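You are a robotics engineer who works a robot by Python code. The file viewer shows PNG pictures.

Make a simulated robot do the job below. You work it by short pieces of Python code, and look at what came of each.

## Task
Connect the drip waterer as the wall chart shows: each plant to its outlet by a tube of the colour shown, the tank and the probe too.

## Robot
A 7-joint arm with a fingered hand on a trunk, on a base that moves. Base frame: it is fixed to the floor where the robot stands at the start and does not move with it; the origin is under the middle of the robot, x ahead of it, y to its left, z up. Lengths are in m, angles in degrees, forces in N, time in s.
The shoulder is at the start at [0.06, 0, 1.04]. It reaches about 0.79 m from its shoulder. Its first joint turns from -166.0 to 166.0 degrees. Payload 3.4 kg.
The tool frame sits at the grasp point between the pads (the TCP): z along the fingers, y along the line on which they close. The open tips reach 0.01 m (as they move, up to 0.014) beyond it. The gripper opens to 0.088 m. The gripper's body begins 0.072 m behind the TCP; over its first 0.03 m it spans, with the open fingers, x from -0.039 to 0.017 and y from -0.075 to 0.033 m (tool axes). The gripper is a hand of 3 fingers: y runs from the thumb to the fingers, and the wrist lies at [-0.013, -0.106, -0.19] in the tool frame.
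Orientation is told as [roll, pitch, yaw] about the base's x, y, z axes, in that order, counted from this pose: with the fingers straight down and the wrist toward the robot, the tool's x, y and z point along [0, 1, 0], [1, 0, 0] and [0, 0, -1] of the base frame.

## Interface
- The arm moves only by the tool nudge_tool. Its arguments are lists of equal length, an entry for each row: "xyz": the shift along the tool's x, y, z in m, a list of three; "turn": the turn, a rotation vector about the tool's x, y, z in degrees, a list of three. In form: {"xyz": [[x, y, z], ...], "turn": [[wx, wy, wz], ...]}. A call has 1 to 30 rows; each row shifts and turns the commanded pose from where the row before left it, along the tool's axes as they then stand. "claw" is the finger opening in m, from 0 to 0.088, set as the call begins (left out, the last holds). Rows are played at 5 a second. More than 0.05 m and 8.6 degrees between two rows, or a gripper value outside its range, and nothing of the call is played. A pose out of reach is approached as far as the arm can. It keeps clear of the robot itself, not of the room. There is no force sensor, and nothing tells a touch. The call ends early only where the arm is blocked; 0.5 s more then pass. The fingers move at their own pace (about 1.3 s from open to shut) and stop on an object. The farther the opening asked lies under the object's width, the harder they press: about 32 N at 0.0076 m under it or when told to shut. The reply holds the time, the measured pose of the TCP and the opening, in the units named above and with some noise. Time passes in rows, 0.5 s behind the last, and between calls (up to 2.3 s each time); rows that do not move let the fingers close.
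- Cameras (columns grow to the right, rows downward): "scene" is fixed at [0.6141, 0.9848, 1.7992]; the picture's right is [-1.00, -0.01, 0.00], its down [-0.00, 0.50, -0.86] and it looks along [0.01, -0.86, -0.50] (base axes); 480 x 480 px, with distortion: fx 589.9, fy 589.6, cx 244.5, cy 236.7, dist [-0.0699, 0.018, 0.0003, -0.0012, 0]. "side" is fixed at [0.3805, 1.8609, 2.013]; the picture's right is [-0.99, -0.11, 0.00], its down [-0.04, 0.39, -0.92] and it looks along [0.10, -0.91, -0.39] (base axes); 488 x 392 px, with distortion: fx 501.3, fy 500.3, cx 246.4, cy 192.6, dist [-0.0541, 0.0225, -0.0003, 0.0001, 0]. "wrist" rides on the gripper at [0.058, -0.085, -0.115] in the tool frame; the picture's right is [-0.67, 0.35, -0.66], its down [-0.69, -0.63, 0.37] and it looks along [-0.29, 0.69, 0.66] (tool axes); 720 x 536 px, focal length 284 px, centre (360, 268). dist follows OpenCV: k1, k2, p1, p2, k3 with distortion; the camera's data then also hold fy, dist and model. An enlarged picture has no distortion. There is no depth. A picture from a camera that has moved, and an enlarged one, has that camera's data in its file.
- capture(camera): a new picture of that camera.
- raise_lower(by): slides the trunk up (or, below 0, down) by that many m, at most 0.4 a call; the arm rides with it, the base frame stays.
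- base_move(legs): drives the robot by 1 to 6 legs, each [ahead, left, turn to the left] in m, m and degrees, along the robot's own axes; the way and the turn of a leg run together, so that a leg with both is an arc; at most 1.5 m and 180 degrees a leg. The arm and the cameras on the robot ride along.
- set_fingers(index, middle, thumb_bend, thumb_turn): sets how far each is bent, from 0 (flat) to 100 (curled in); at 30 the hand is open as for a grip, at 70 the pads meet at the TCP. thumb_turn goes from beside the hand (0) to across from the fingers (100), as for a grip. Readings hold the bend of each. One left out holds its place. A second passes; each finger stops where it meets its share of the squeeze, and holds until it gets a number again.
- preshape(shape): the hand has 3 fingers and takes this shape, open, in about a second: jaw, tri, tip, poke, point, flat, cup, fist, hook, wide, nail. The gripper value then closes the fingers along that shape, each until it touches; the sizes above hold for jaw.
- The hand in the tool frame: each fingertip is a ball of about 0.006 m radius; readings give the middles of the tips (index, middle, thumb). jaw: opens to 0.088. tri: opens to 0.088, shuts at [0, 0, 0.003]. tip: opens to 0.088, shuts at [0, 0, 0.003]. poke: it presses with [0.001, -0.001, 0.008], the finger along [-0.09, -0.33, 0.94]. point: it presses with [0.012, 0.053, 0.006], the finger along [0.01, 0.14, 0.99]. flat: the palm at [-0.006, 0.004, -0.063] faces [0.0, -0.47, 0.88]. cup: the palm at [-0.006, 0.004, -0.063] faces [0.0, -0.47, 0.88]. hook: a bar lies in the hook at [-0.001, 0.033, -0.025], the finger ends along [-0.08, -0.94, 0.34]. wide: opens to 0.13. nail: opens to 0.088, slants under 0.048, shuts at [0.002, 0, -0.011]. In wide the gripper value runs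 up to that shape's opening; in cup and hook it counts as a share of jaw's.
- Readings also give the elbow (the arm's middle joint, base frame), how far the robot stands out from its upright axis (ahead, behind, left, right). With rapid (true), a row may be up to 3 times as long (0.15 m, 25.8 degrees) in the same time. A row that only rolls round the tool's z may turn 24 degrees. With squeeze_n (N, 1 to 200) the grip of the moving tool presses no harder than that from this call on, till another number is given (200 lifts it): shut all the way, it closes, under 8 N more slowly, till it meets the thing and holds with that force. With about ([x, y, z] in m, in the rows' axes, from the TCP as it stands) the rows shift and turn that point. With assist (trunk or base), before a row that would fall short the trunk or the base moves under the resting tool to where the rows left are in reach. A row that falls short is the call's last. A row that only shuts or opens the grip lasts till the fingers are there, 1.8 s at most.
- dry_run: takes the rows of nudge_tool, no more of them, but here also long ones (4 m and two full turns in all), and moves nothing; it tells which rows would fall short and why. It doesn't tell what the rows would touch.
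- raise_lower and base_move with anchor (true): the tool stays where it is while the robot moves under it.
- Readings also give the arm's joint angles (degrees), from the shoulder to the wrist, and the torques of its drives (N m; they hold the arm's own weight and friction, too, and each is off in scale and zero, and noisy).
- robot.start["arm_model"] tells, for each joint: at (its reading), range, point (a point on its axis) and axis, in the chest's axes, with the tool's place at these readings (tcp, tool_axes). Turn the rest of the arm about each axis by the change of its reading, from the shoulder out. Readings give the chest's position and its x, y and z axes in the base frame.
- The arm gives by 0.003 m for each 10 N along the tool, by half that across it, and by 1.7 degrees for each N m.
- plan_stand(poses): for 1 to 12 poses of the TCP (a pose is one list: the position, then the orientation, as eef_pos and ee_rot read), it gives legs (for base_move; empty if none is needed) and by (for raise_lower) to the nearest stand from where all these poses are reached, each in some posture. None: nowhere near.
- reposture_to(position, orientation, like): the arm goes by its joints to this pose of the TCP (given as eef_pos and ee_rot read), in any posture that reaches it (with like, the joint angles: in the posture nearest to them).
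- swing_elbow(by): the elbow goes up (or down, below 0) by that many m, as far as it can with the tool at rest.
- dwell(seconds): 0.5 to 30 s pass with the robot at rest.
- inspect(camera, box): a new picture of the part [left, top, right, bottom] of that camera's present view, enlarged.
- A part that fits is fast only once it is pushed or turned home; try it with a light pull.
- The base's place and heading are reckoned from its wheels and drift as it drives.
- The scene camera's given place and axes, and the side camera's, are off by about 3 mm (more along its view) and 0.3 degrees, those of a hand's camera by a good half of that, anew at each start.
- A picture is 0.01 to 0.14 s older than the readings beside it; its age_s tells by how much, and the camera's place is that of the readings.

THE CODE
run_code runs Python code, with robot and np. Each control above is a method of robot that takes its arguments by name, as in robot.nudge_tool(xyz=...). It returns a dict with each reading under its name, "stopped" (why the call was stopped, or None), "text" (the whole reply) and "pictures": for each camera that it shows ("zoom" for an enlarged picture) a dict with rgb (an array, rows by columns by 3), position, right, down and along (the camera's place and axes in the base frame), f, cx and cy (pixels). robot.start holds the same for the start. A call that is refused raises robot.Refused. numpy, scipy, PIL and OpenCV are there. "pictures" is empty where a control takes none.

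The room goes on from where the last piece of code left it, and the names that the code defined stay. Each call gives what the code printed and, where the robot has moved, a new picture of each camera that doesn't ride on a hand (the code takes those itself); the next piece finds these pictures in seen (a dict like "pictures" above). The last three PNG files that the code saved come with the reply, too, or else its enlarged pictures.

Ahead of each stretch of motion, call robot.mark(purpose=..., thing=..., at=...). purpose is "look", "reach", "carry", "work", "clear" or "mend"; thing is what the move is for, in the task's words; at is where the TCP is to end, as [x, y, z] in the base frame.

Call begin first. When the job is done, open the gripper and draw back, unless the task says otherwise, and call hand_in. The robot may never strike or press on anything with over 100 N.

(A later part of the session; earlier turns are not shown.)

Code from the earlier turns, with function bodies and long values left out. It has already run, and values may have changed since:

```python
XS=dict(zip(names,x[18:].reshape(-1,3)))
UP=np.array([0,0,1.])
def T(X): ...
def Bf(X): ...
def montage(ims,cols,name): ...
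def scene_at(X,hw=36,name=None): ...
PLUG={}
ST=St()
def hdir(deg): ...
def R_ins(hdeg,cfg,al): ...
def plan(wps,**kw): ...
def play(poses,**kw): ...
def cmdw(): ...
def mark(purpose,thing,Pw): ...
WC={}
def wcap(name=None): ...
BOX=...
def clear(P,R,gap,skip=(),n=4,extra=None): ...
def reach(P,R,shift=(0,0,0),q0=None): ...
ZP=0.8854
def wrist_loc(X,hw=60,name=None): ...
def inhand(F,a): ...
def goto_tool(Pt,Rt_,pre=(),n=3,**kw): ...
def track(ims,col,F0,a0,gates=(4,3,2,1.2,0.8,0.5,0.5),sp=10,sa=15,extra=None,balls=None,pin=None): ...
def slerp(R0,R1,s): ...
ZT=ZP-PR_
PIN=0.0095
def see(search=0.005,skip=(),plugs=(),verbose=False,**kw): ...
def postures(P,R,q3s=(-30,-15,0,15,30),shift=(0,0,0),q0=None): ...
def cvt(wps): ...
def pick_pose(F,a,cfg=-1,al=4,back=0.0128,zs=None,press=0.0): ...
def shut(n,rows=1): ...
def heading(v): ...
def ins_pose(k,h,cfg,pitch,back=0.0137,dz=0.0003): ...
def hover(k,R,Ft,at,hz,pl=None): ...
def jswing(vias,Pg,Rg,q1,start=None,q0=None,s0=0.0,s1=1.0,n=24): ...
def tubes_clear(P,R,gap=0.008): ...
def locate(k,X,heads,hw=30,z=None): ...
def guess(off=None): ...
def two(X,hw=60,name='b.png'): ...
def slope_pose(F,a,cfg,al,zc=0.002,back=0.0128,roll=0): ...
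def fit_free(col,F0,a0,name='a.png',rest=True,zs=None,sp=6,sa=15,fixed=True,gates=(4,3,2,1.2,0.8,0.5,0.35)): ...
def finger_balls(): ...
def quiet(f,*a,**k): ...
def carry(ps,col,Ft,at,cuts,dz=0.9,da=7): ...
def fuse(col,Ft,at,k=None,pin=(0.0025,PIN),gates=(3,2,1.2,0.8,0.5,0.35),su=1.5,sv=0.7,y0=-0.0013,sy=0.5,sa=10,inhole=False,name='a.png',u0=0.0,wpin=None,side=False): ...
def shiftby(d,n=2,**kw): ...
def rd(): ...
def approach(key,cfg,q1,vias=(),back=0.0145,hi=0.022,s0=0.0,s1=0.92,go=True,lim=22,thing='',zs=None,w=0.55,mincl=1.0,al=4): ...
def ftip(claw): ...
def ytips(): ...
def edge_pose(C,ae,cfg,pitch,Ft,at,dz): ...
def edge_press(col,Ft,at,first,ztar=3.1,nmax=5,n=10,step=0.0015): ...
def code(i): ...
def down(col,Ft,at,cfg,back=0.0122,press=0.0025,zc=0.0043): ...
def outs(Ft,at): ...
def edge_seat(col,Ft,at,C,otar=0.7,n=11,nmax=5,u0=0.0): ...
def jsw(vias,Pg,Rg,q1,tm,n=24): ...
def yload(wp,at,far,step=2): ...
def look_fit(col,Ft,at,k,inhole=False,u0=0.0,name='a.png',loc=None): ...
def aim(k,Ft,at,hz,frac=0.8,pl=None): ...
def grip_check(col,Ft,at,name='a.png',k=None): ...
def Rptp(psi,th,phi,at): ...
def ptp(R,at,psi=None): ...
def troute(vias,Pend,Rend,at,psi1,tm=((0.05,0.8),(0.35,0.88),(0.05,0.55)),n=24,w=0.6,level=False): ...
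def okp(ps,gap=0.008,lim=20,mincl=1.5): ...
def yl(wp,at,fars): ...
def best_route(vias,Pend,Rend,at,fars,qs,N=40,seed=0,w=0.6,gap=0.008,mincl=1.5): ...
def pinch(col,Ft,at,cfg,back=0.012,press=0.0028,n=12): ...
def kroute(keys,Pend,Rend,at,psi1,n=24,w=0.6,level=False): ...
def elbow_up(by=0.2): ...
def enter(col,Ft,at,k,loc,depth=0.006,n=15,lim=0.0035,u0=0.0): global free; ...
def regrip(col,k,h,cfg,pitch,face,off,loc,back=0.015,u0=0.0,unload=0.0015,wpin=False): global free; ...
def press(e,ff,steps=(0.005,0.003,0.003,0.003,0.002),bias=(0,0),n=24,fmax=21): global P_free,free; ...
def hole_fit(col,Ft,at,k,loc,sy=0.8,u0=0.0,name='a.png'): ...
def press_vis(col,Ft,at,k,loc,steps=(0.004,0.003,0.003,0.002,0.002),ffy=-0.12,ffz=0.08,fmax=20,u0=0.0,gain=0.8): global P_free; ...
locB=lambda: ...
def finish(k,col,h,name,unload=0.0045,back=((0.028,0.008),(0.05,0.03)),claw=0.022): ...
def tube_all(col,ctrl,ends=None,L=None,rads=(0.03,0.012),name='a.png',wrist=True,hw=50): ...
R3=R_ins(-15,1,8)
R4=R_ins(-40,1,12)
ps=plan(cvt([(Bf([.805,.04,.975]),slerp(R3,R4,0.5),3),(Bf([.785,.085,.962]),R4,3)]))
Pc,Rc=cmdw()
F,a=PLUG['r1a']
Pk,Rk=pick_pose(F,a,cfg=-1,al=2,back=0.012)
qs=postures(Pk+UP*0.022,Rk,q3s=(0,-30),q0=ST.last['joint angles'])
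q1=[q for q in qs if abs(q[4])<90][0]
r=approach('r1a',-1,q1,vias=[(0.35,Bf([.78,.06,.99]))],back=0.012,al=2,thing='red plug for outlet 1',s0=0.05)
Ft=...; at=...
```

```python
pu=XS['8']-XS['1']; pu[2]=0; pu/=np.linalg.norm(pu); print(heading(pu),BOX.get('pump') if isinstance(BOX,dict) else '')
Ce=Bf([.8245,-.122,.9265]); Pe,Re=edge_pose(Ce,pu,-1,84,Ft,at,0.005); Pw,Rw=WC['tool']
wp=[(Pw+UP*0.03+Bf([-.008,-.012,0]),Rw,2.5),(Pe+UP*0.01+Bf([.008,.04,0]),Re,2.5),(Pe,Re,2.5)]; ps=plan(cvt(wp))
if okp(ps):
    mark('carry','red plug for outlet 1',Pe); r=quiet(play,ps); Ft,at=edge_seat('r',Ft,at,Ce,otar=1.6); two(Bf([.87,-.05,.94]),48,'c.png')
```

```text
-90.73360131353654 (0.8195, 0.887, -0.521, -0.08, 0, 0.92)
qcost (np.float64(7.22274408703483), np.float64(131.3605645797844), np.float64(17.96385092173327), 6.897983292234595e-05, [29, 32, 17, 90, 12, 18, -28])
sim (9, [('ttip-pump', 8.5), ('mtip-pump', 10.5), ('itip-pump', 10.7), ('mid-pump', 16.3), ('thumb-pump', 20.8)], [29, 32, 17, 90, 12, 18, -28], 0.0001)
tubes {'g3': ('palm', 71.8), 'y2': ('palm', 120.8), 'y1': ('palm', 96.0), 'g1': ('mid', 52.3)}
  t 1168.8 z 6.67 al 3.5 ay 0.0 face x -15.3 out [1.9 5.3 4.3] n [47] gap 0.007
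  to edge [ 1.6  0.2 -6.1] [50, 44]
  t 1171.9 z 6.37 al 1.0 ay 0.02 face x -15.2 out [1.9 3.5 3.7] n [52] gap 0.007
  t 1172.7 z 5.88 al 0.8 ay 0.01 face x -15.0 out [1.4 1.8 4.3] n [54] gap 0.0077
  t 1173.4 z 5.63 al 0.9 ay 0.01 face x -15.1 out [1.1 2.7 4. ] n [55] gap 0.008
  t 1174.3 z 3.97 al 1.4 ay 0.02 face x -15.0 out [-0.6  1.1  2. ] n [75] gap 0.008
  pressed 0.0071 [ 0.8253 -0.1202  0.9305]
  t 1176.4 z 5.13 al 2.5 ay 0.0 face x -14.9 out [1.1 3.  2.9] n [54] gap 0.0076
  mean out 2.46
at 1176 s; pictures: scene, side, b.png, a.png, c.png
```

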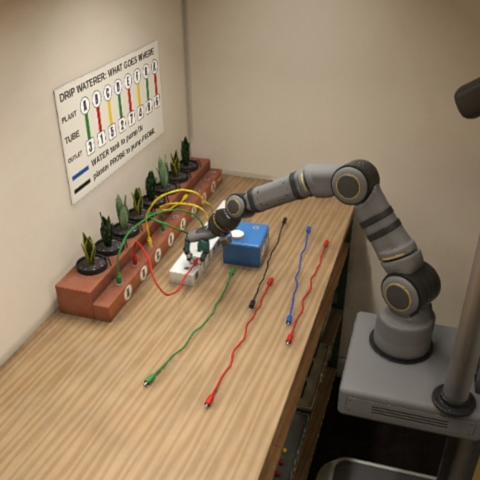

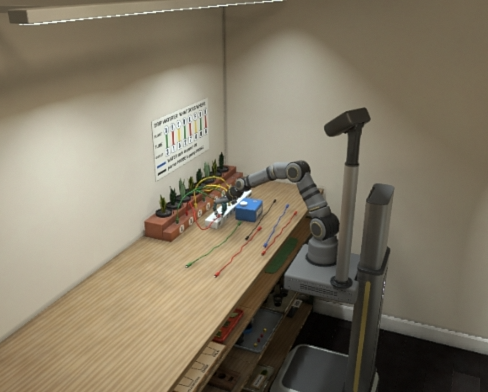

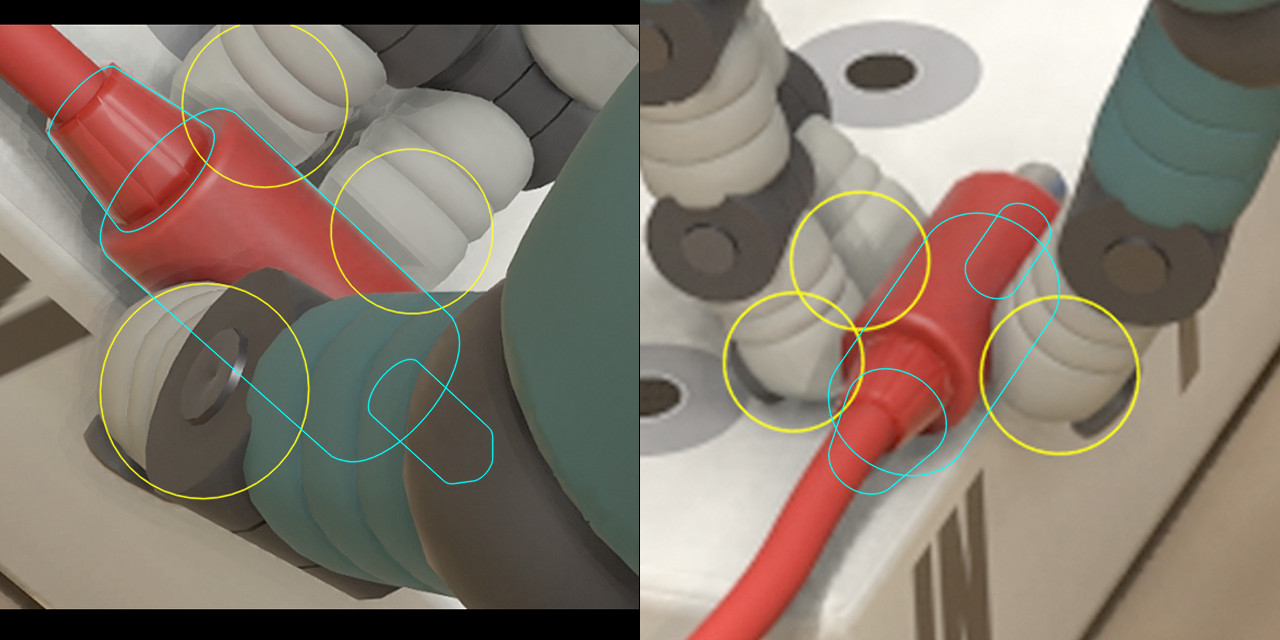

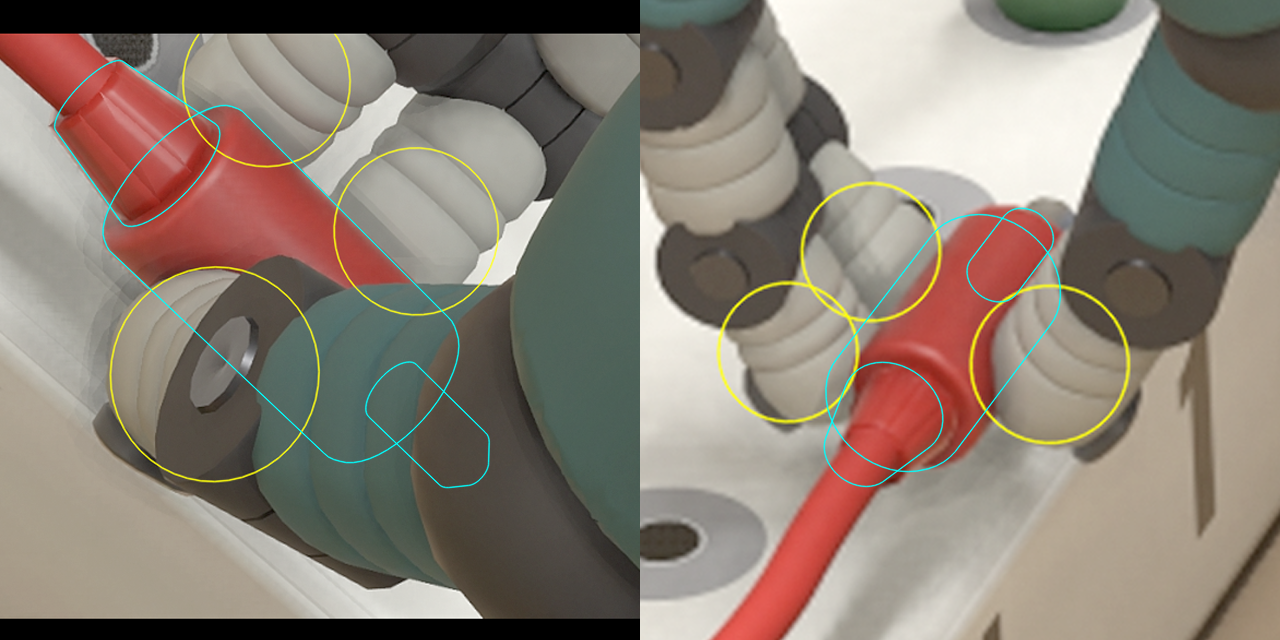

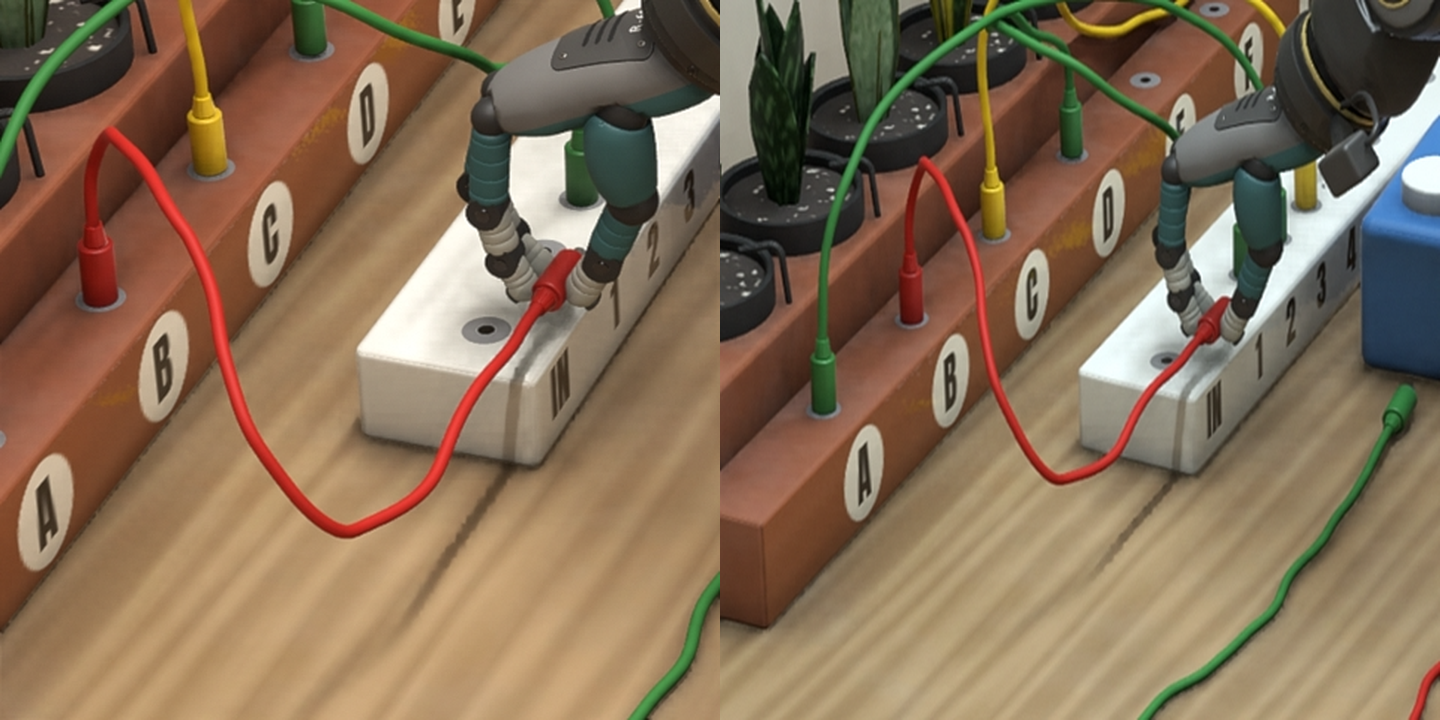

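```python
quiet(guess); Rend=R_ins(-14,-1,4); Pend=hover('1',Rend,Ft,at,0.007); qs=[q for q in postures(Pend,Rend,q3s=(0,20)) if abs(q[4])<100]; print([np.round(q) for q in qs])
vias=[(0.25,Bf([.815,-.11,.972])),(0.55,Bf([.815,-.125,.982])),(0.86,Bf([.838,-.155,.962]))]
ps=best_route(vias,Pend,Rend,at,[Bf([.84,.05,ZP]),Bf([.88,.03,ZP]),Bf([.91,0.0,ZP])],qs)
if ps:
    n=len(ps); mark('carry','red plug for outlet 1',Pend); Ft,at=carry(ps,'r',Ft,at,[int(n*0.6)],dz=1.2,da=12)
    if not WC['rest']: Ft,at,e=look_fit('r',Ft,at,'1'); print(len(WC['obs']))
    two(Bf([.88,-.1,.97]),48,'b.png')
```

```text
[array([  1.,  48.,   0., 100.,  56., -67.,  61.]), array([ 18.,  50.,  20., 100.,  47., -75.,  54.])]
cost 0.77 rot 147 [[0.26, 0.64], [0.04, 0.56], [0.33, 0.87]] [  1.  48.   0. 100.  56. -67.  61.] 13.1 s
plug [(-91, -1), (-93, -6), (-95, -10), (-104, -6), (-116, 10), (-126, 27), (-133, 43), (-142, 60), (-147, 72), (-163, 85), (128, 88), (167, 88)]
out [0.22 0.19 0.17 0.17 0.21 0.22 0.2  0.2  0.18 0.14 0.13 0.14]
qcost (np.float64(11.329224477753066), np.float64(345.58261423378826), np.float64(4.13765740911414), 9.947125501201545e-05, [23, 51, 25, 100, 44, -77, 52])
sim (23, [('mid-plug2', 6.0), ('mid-tube2', 8.8), ('index-plug2', 11.6), ('index-tube2', 13.1), ('ttip-pump', 16.6)], [23, 51, 25, 100, 44, -77, 52], 0.0001)
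tubes {'g3': ('mid', 48.2), 'y2': ('mid', 83.9), 'y1': ('palm', 92.9), 'g1': ('mid', 13.0)}
  t 1176.4 z 5.18 al 2.6 ay 0.0 face x -14.9 out [1.2 3.1 2.9] n [55] gap 0.0076
  t 1179.6 z 4.84 al 0.8 ay 0.02 face x -14.8 out [1.9 2.5 2.6] n [54] gap 0.0077
  t 1185.0 z 4.25 al -0.3 ay 0.0 face x -14.6 out [0.2 1.2 2.5] n [67] gap 0.008
t 1185.0 stopped None TCP(dtz) [ 0.8438 -0.1619  0.9523] off cmd mm [ 0.3  2.1 -0.3] deg [ 0.3 -0.1 -0.1] gap 0.008
  q [19.9, 50.1, 22.1, 99.7, 45.9, -75.6, 52.8] tq [0.26, -10.4, 1.62, -5.23, -0.4, -0.64, -0.02] elbow [ 0.483  -0.0669  1.1879] tips [[0.0046, 0.0096, 0.0041], [-0.0093, 0.009, 0.003], [0.0008, -0.0111, 0.0018]] [66.0, 67.0, 66.0, 100.0]
  tip [-0.54 -0.83  5.91] tilt [-2.5 -1.7] Mt [-2.7 -0.5  5.4] al 2.0 [56, 68] 7.0 t-c [-1.6  1.7 -2.3] gap 0.008
1
at 1192 s; pictures: scene, side, a.png, b.png
```

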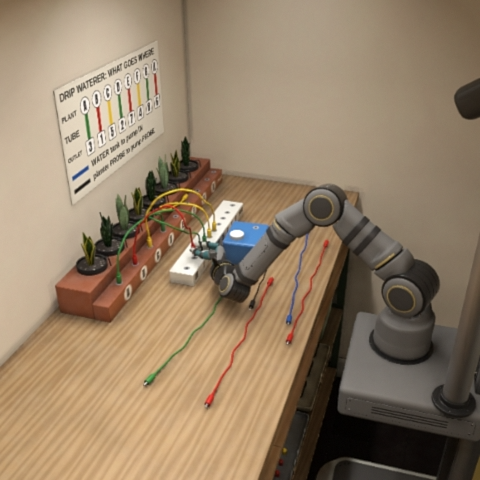

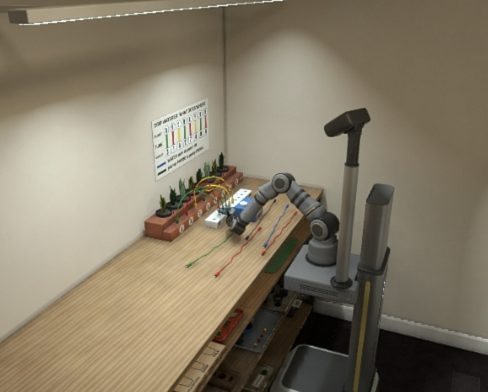

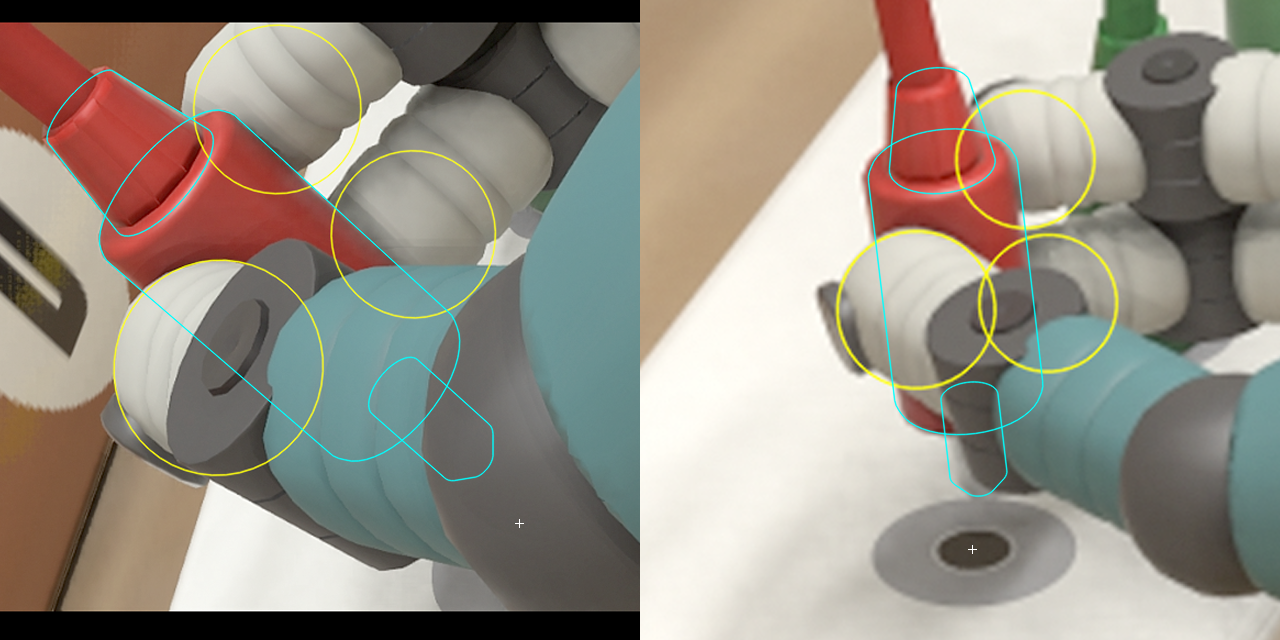

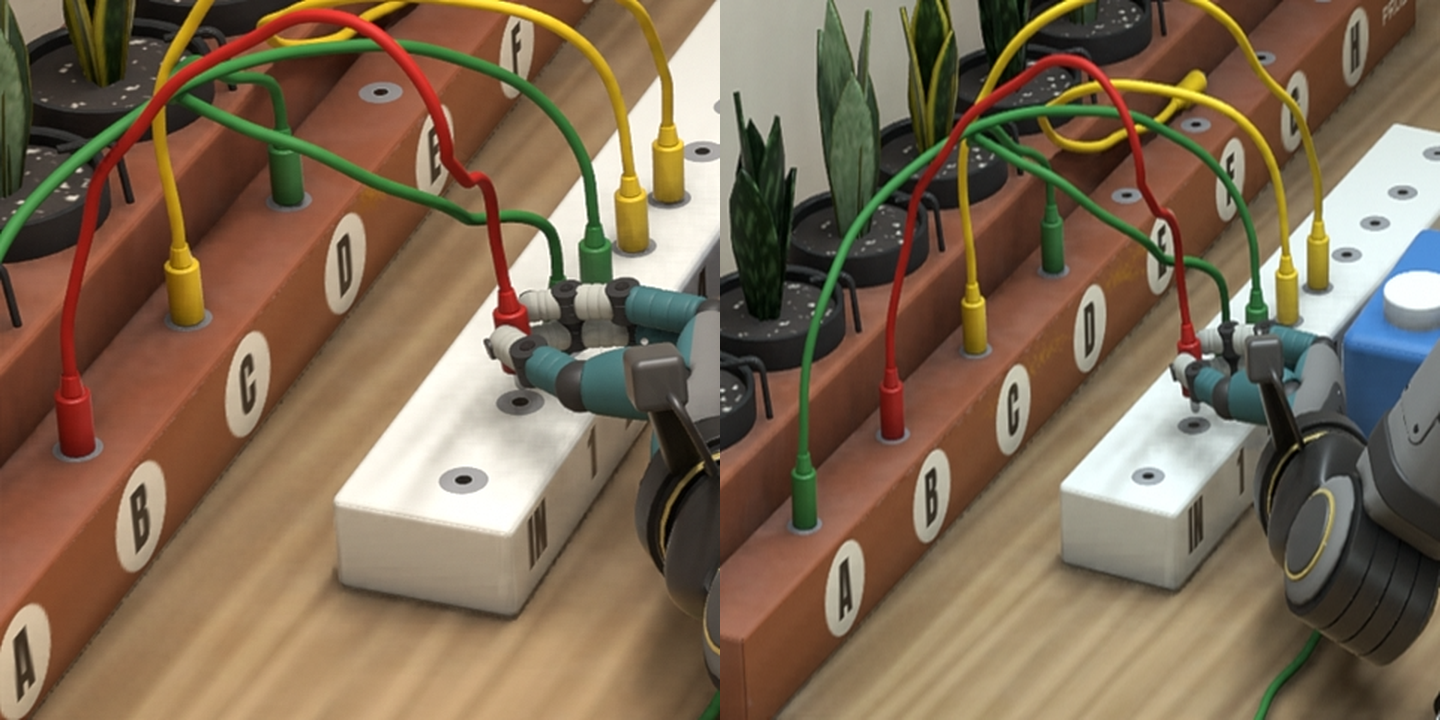

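```python
P2,R2=aim('1',Ft,at,0.003,0.5); mark('work','red plug into outlet 1',P2-UP*0.012); r=quiet(play,plan([(P2,R2,2)])); free=np.array(r['joint torques'])
Ft,at=enter('r',Ft,at,'1',see,depth=0.0055,n=14); two(XS['1']+UP*0.012,10,'b.png')
```

```text
tip [-1.87  1.4   3.45] tilt [-5.7  3. ] Mt [-3.2 -0.1  7.2] al -3.5 [48, 49] 3.0 t-c [-3.6  2.6 -1.4] gap 0.006
  tip [ 0.7  -0.57  2.28] tilt [-5.8  3. ] Mt [-3.3 -0.1  7.3] al -3.5 [48, 49] 3.1 t-c [-3.   2.1 -1.5] gap 0.006
  mouth [ 0.844  -0.164   0.9434] [ 0.8 -0.3 -0.8]
  in [ 0.8448 -0.1614  0.9386] -4.8 [-0.9  0.3  0.6] [ 5.  -8.9 -0.7]
  tip [ 6.04  2.59 -7.76] tilt [ 2.4 10.5] Mt [-3.2  0.1  9.3] al 2.7 [8, 0] 2.1 t-c [-1.6  2.9 -2. ] gap 0.0
at 1197 s; pictures: scene, side, a.png, b.png
```

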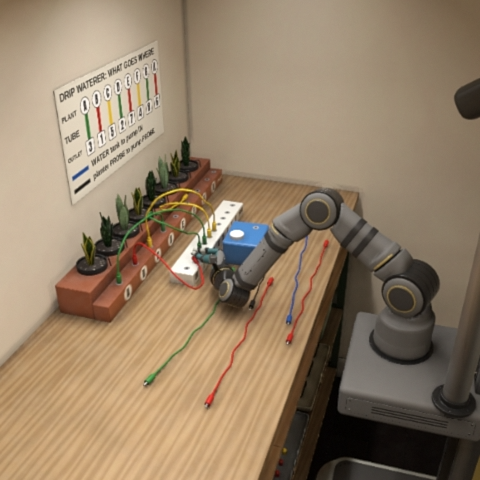

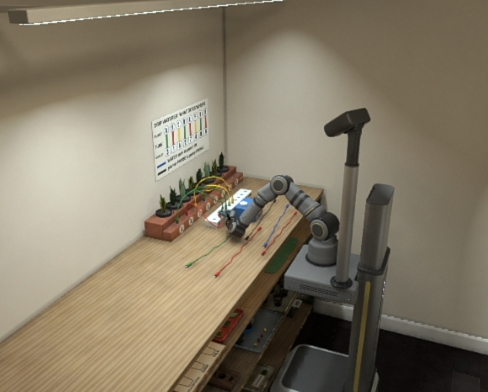

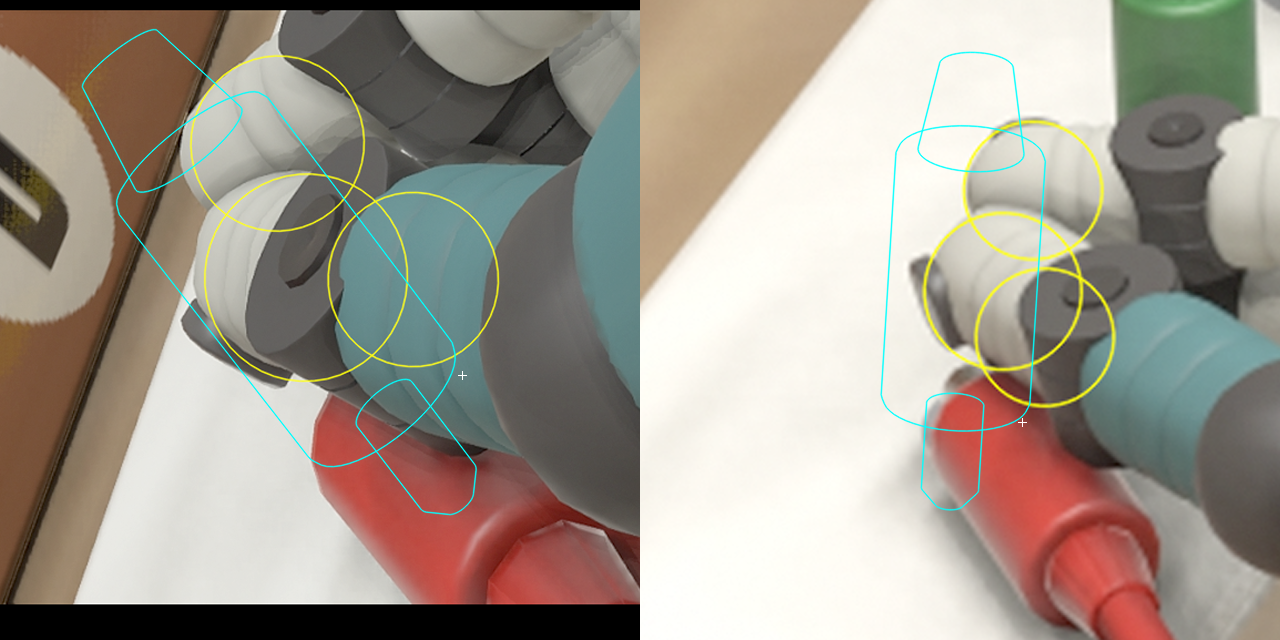

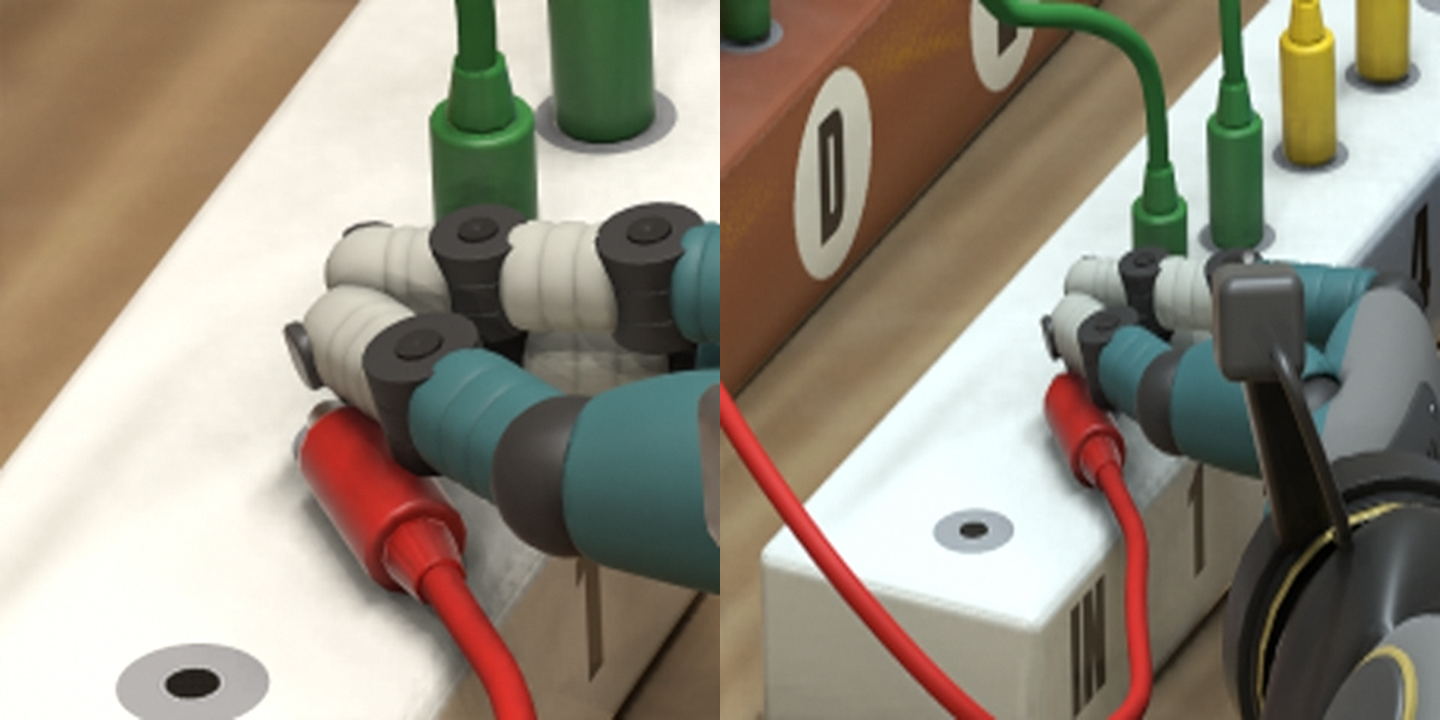

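```python
quiet(guess); Pw,Rw=WC['tool']; Fg=Bf([.843,-.157,.9265]); Pk,Rk=pick_pose(Fg,hdir(-60),cfg=-1,al=2,back=0.012,zs=0.92); Pa=Pk+UP*0.03+Bf([-0.004,0.0,0])
q1=[q for q in postures(Pa,Rk,q3s=(20,),q0=ST.last['joint angles']) if abs(q[4])<100][0]; print(np.round(q1))
wp=jswing([(0.2,Pw+UP*0.022),(0.6,Bf([.82,-.14,.985]))],Pa,Rk,q1,s0=0.15,s1=0.95); ps=plan(cvt([(P,R,0.55) for P,R,_ in wp]))
if okp(ps,0.004,mincl=-0.5):
    mark('mend','red plug for outlet 1',Pk); r=quiet(play,ps[:4]); r=quiet(play,ps[4:],claw=0.023,squeeze_n=20); quiet(guess)
    im=locate('r1a',Bf([.835,-.145,.9265]),[-70,-55,-40],hw=12,z=0.9265); F,a=fit_free('r',*PLUG['r1a'],zs=0.92); PLUG['r1a']=(F,a); two(Bf([.85,-.11,.94]),30,'b.png')
```

```text
[ 34.  46.  20.  62.  16.  51. -61.]
qcost (np.float64(6.502476559647082), np.float64(480.61512589185645), np.float64(0.3490357848437544), 7.36154665798861e-05, [45, 51, 43, 61, -8, 51, -50])
sim (26, [('mid-plug2', 4.8), ('mid-pump', 4.9), ('mtip-pump', 7.1), ('mid-tube2', 7.4), ('index-plug2', 10.6)], [45, 51, 43, 61, -8, 51, -50], 0.0001)
tubes {'g3': ('palm', 38.4), 'y2': ('mid', 79.8), 'y1': ('flange', 42.0), 'g1': ('mid', 9.8)}
r1a [ 0.8364 -0.1633  0.9265] yaw -68.2 pitch 0.2 [101] 15.0
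[ 0.836  -0.1621  0.9266] head -68.6 slope 9.5 [35, 95] 13.6 [0.06 0.24 0.14 0.56 0.56]
at 1203 s; pictures: scene, side, a.png, b.png
```

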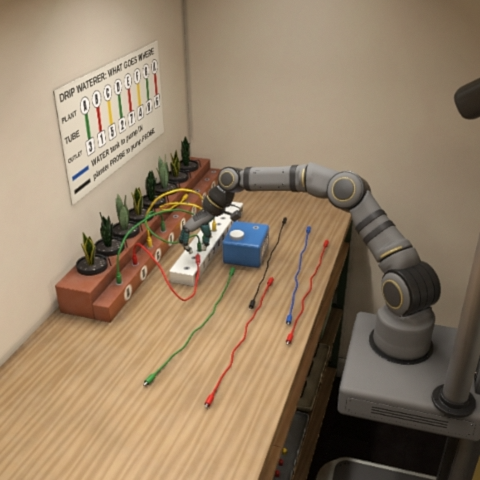

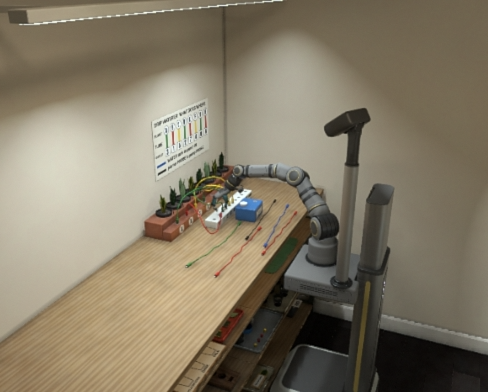

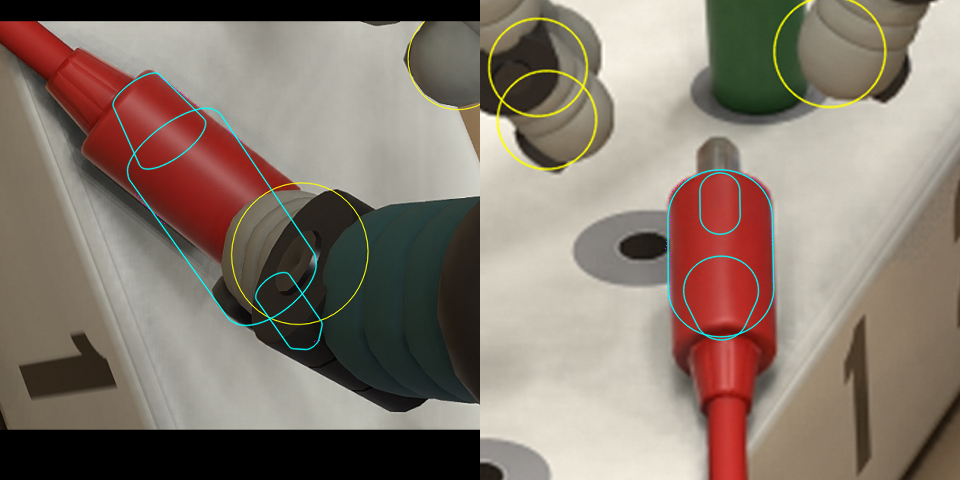

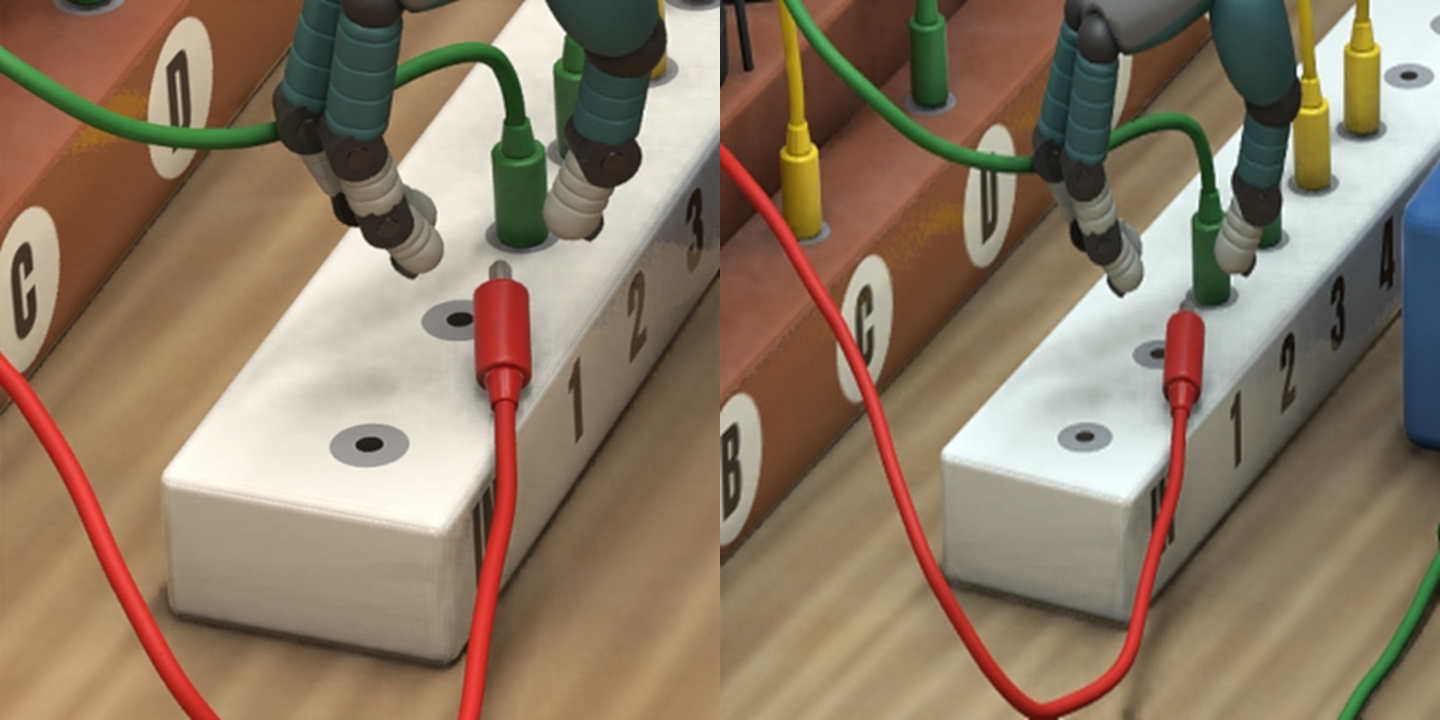

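```python
def fit_multi(col,M,heads,slopes,zs=None,rest=True,name='a.png',shifts=(-0.005,0,0.005)):
    Pw,Rw=WC['tool']; C,Rr=finger_balls(); bl=(Pw+C@Rw.T,Rr); zs=ZT if zs is None else zs; ims=[wrist_loc(M,60),scene_at(M,13)]; best=None
    def low(F,a): return min((F+(PIN-0.0022)*a)[2]-0.0025,F[2]-0.0065*np.sqrt(1-a[2]**2),(F-0.024*a)[2]-0.0065*np.sqrt(1-a[2]**2))
    ex=lambda F,a:np.array([(low(F,a)-zs)/0.0005 if rest else 0])
    for h in heads:
        for s in slopes:
            for d in shifts:
                a=hdir(h)*np.cos(np.radians(s))-UP*np.sin(np.radians(s)); F=M+(0.012+d)*a
                if rest: F=F+UP*(zs-low(F,a))
                try: F,a,u=track(ims,col,F,a,gates=(3,2,1.2,0.8,0.5),sp=6,sa=15,extra=ex,balls=bl,pin=(0.0025,PIN))
                except Exception: continue
                sc_=sum(WC['ne'])-2*WC['so'].cost
                if best is None or sc_>best[0]: best=(sc_,F,a)
    return fit_free(col,best[1],best[2],zs=zs,rest=rest,gates=(1.2,0.8,0.5,0.35),name=name)
F,a=fit_multi('r',Bf([.830,-.147,.929]),[-68],[-20,-8],zs=0.92); PLUG['r1a']=(F,a); print([np.round(x,4) for x in inhand(F,a)],T(F-0.012*a))
```

```text
[ 0.833  -0.1549  0.9335] head -68.0 slope -17.9 [129, 157] 26.4 [0.05 0.1  0.08 0.32 0.27]
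[array([-0.0083, -0.0036,  0.0279]), array([-0.9538, -0.1291, -0.2713])] [ 0.8287 -0.1443  0.9298]
at 1203 s; pictures: a.png
```

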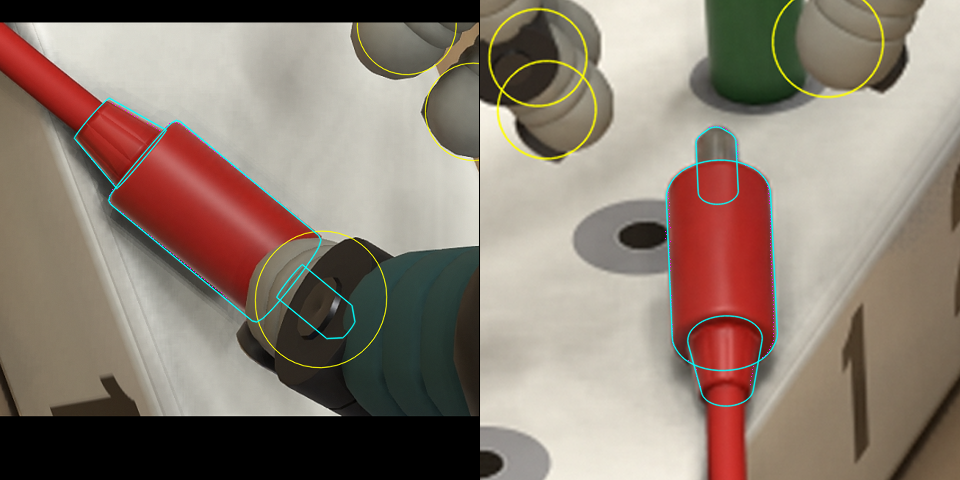

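```python
def air_pinch(col,F,a,cfg,al=2,zc=0.0033,back=0.012,roll=0,zs=None,rest=True,n=13,pre=0.018,lift=0.016):
    Pk,Rk=slope_pose(F,a,cfg,al,zc=zc,back=back,roll=roll); print('  clear',clear(Pk,Rk,0.02,n=3),reach(Pk,Rk)[0])
    r=quiet(goto_tool,Pk-Rk[:,2]*0.003,Rk,pre=[(Pk-Rk[:,2]*pre,Rk,3)],n=2.5,claw=0.021); quiet(guess)
    F,a=fit_free(col,F,a,zs=zs,rest=False,name='c.png',gates=(3,2,1.2,0.8,0.5,0.35),sa=6); Ft,at=inhand(F,a); G=Ft-back*at; print('  grip point',np.round(G*1000,1),np.round(at,2))
    if WC['ne'][0]<45: return None
    e=WC['tool'][1]@(G-[-0.002,-0.0007,zc])
    if np.linalg.norm(e)>0.008: return None
    z0=rd(); r=shiftby(e,2); print('  moved',np.round((rd()-z0)*1000,1),'asked',np.round(T(e)*1000,1)); quiet(shut,7); quiet(shut,10); r=shiftby(UP*lift,2.5,claw=0.0,squeeze_n=n)
    return grip_check(col,np.array([-0.002,-0.0007,zc])+back*at,at)
Pk,Rk=slope_pose(F,a,-1,2,roll=4); print('thumb lower by',np.round(Rk[2,1]*25,1)); roll=4 if Rk[2,1]>0 else -4
mark('reach','red plug for outlet 1',Pk); res=air_pinch('r',F,a,-1,roll=roll,zs=0.92)
if res: Ft,at,z,al_=res; F2,a2=fuse('r',Ft,at,y0=ytips(),sv=1.5,name='b.png')
```

```text
thumb lower by 1.7
  clear [('itip-pump', 2.6), ('ttip-pump', 3.3), ('mtip-pump', 7.2)] 0.454
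[ 0.8333 -0.1557  0.9329] head -67.9 slope -18.9 [97, 150] 21.0 [0.06 0.11 0.06 0.25 0.26]
  grip point [-2.7 -1.2  7.4] [-1.   -0.    0.01]
  moved [ 1.7 -1.7 -4.6] asked [ 0.6 -1.9 -3.6]
  t 1209.4 z 5.23 al 4.7 ay -0.0 face x -15.0 out [2.4 3.  3.4] n [49] gap 0.0065
in hand F [-0.0155 -0.003   0.0049] a [-0.9958 -0.0881 -0.0264] alpha -1.5 behind [21.1  6.1 14.4] outward [3.1 2.  3.6] give [-3.3 -2.2 -2.7] sd [0.47 0.35 0.44 0.59 0.68] [50, 48]
  cost 4.7 shift [1.33 0.48] Mt [-3.5 -1.9  5.2] tool-cmd [-2.1  1.8 -0.6]
at 1209 s; pictures: scene, side, c.png, a.png, b.png
```

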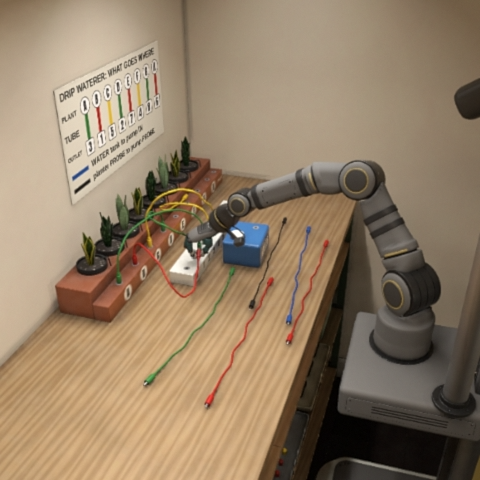

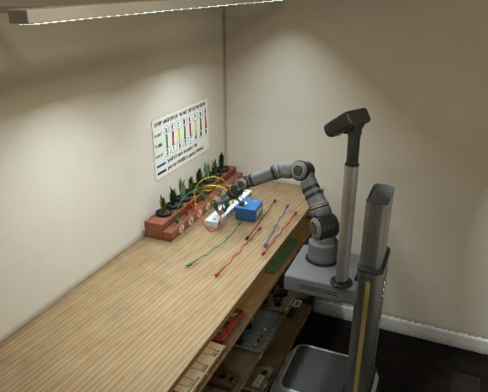

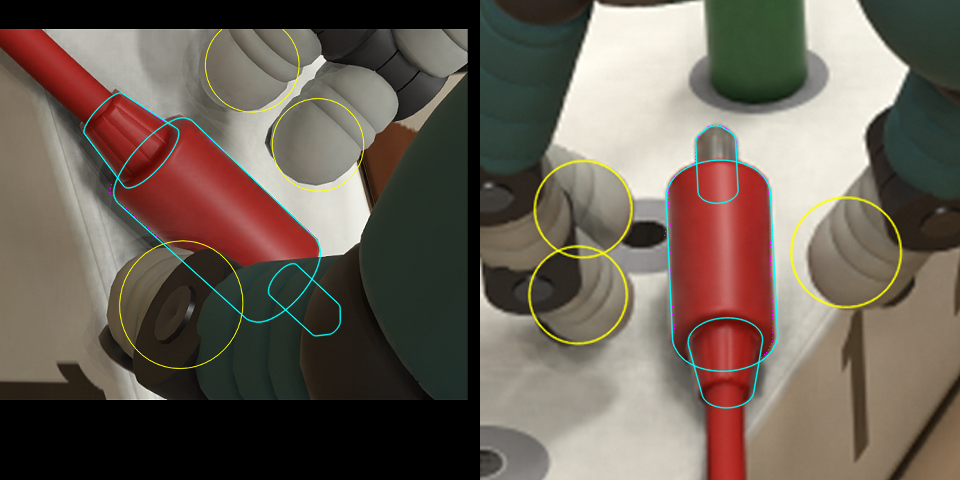

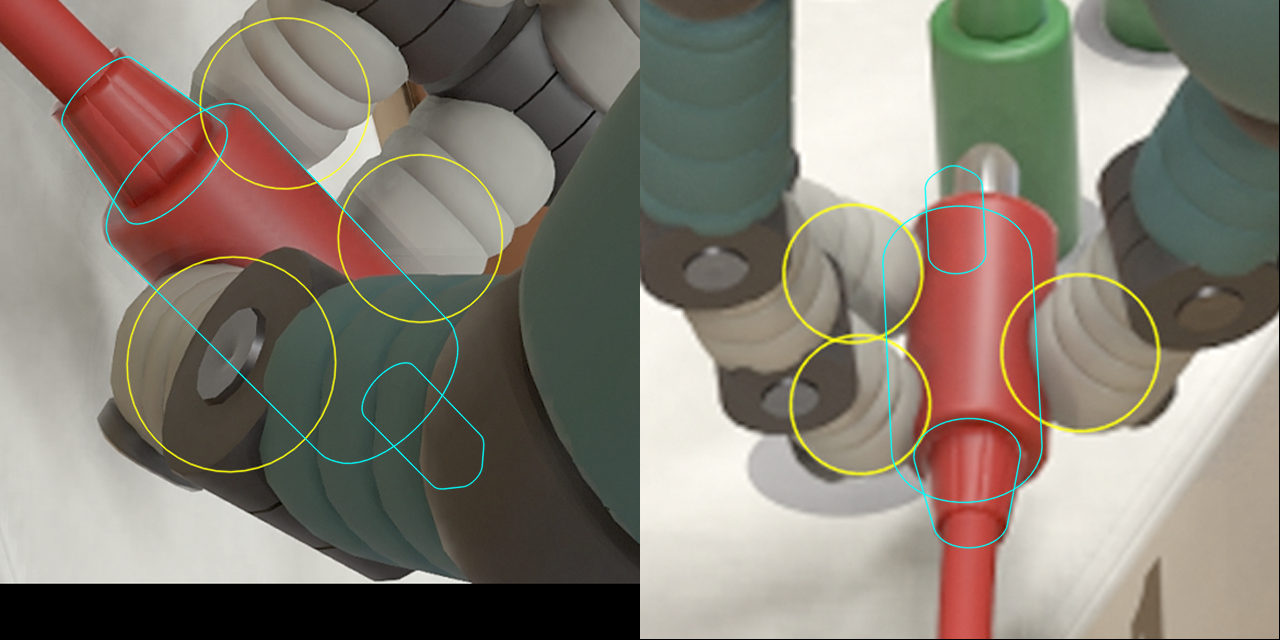

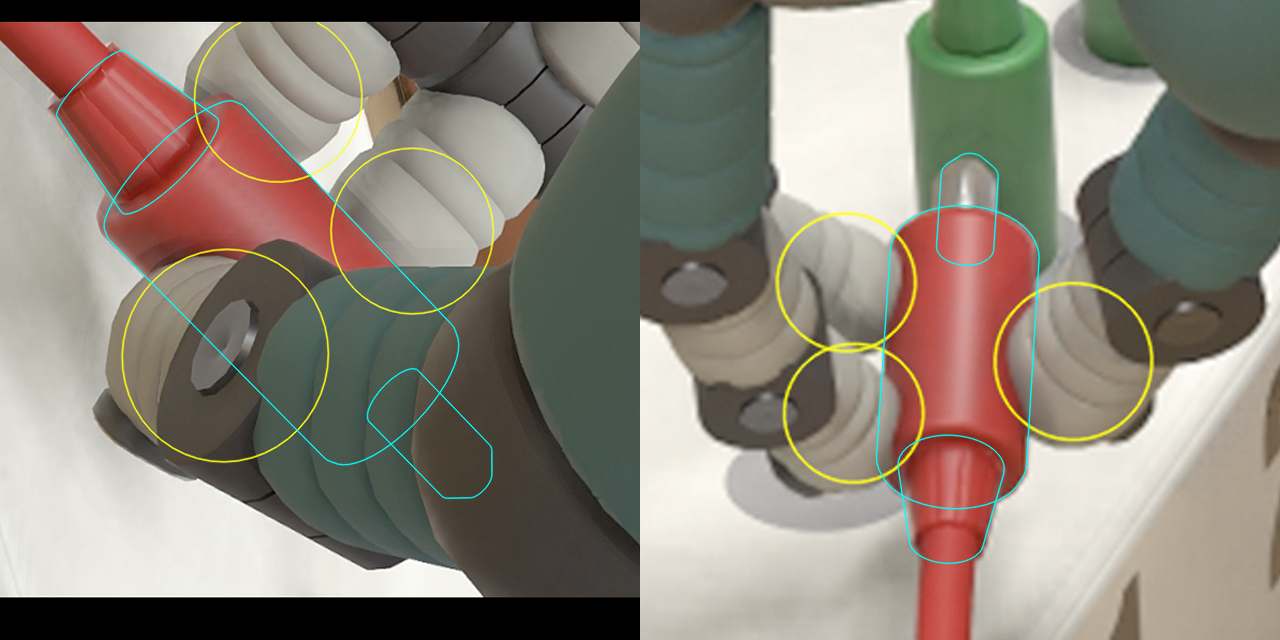

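```python
def edge_seat(col,Ft,at,C,otar=0.3,n=13,nmax=6,u0=0.0):
    Ft,at,z,al_=grip_check(col,Ft,at); Ft2,at2=quiet(fuse,col,Ft,at,y0=ytips(),sv=1.5,name='c.png',u0=u0); Pw,Rw=WC['tool']; e=C-(Pw+Rw@(Ft2-0.012*at2)); a=Rw@at2; e-=a*(e@a); print('  to edge',np.round(T(e)*1000,1),WC['ne'])
    if np.linalg.norm(e)>0.012 or WC['ne'][0]<35: print('NOT PRESSED'); return Ft,at
    Pc,Rc=cmdw(); quiet(play,plan([(Pc+e+UP*0.002,Rc,1.5),(Pc+e-UP*0.002,Rc,1.5)])); shiftby(-UP*0.003,1.5,claw=0.0,squeeze_n=4); tot=0.005
    for i in range(nmax):
        Ft,at,z,al_=grip_check(col,Ft,at,name='b.png'); o=outs(Ft,at)
        if o<=otar or z<3.4 or WC['ne'][0]<35: break
        s=0.0012 if o>1.5 else 0.0008; shiftby(-UP*s,1); tot+=s
    print('  pressed',round(tot,4),rd()); shiftby(UP*0.001,1,claw=0.0,squeeze_n=n-1); shiftby(UP*(0.009+tot),2.5,claw=0.0,squeeze_n=n); Ft,at,z,al_=grip_check(col,Ft,at); print('  mean out',round(outs(Ft,at),2)); return Ft,at
Ft,at=F2,a2; Ce=Bf([.8243,-.13,.9265]); Pe,Re=edge_pose(Ce,pu,-1,80,Ft,at,0.005); Pw,Rw=WC['tool']
ps=plan(cvt([(Pe+UP*0.008,Re,4),(Pe,Re,1.5)]))
if okp(ps): mark('carry','red plug for outlet 1',Pe); r=quiet(play,ps); Ft,at=edge_seat('r',Ft,at,Ce)
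```

```text
qcost (np.float64(5.053835731410231), np.float64(57.233478341410795), np.float64(11.560714468022892), 3.1472408912808995e-05, [40, 34, 29, 93, -2, 12, -20])
sim (7, [('ttip-pump', 5.6), ('mtip-pump', 9.9), ('itip-pump', 10.1), ('thumb-pump', 13.8)], [40, 34, 29, 93, -2, 12, -20], 0.0)
tubes {'g3': ('palm', 66.5), 'y2': ('palm', 115.6), 'y1': ('palm', 87.9), 'g1': ('mid', 45.5)}
  t 1211.3 z 5.44 al 3.0 ay -0.01 face x -15.8 out [2.8 2.9 3.7] n [50] gap 0.0064
  to edge [-0.1  0.1 -4.5] [48, 40]
  t 1213.7 z 4.68 al 0.9 ay 0.02 face x -15.2 out [1.9 1.1 2.9] n [65] gap 0.0085
  t 1214.7 z 4.36 al 0.9 ay 0.02 face x -14.9 out [1.6 0.8 1.7] n [71] gap 0.0075
  t 1215.3 z 3.77 al 1.1 ay 0.01 face x -14.9 out [1.  0.2 2. ] n [69] gap 0.0091
  t 1216.1 z 3.34 al 1.2 ay 0.01 face x -14.9 out [ 0.5 -0.2  1.6] n [74] gap 0.0091
  pressed 0.0078 [ 0.8276 -0.1265  0.9277]
  t 1218.1 z 4.4 al 3.1 ay -0.0 face x -14.7 out [1.9 2.1 2.8] n [46] gap 0.0076
  mean out 2.4
at 1218 s; pictures: scene, side, c.png, b.png, a.png
```

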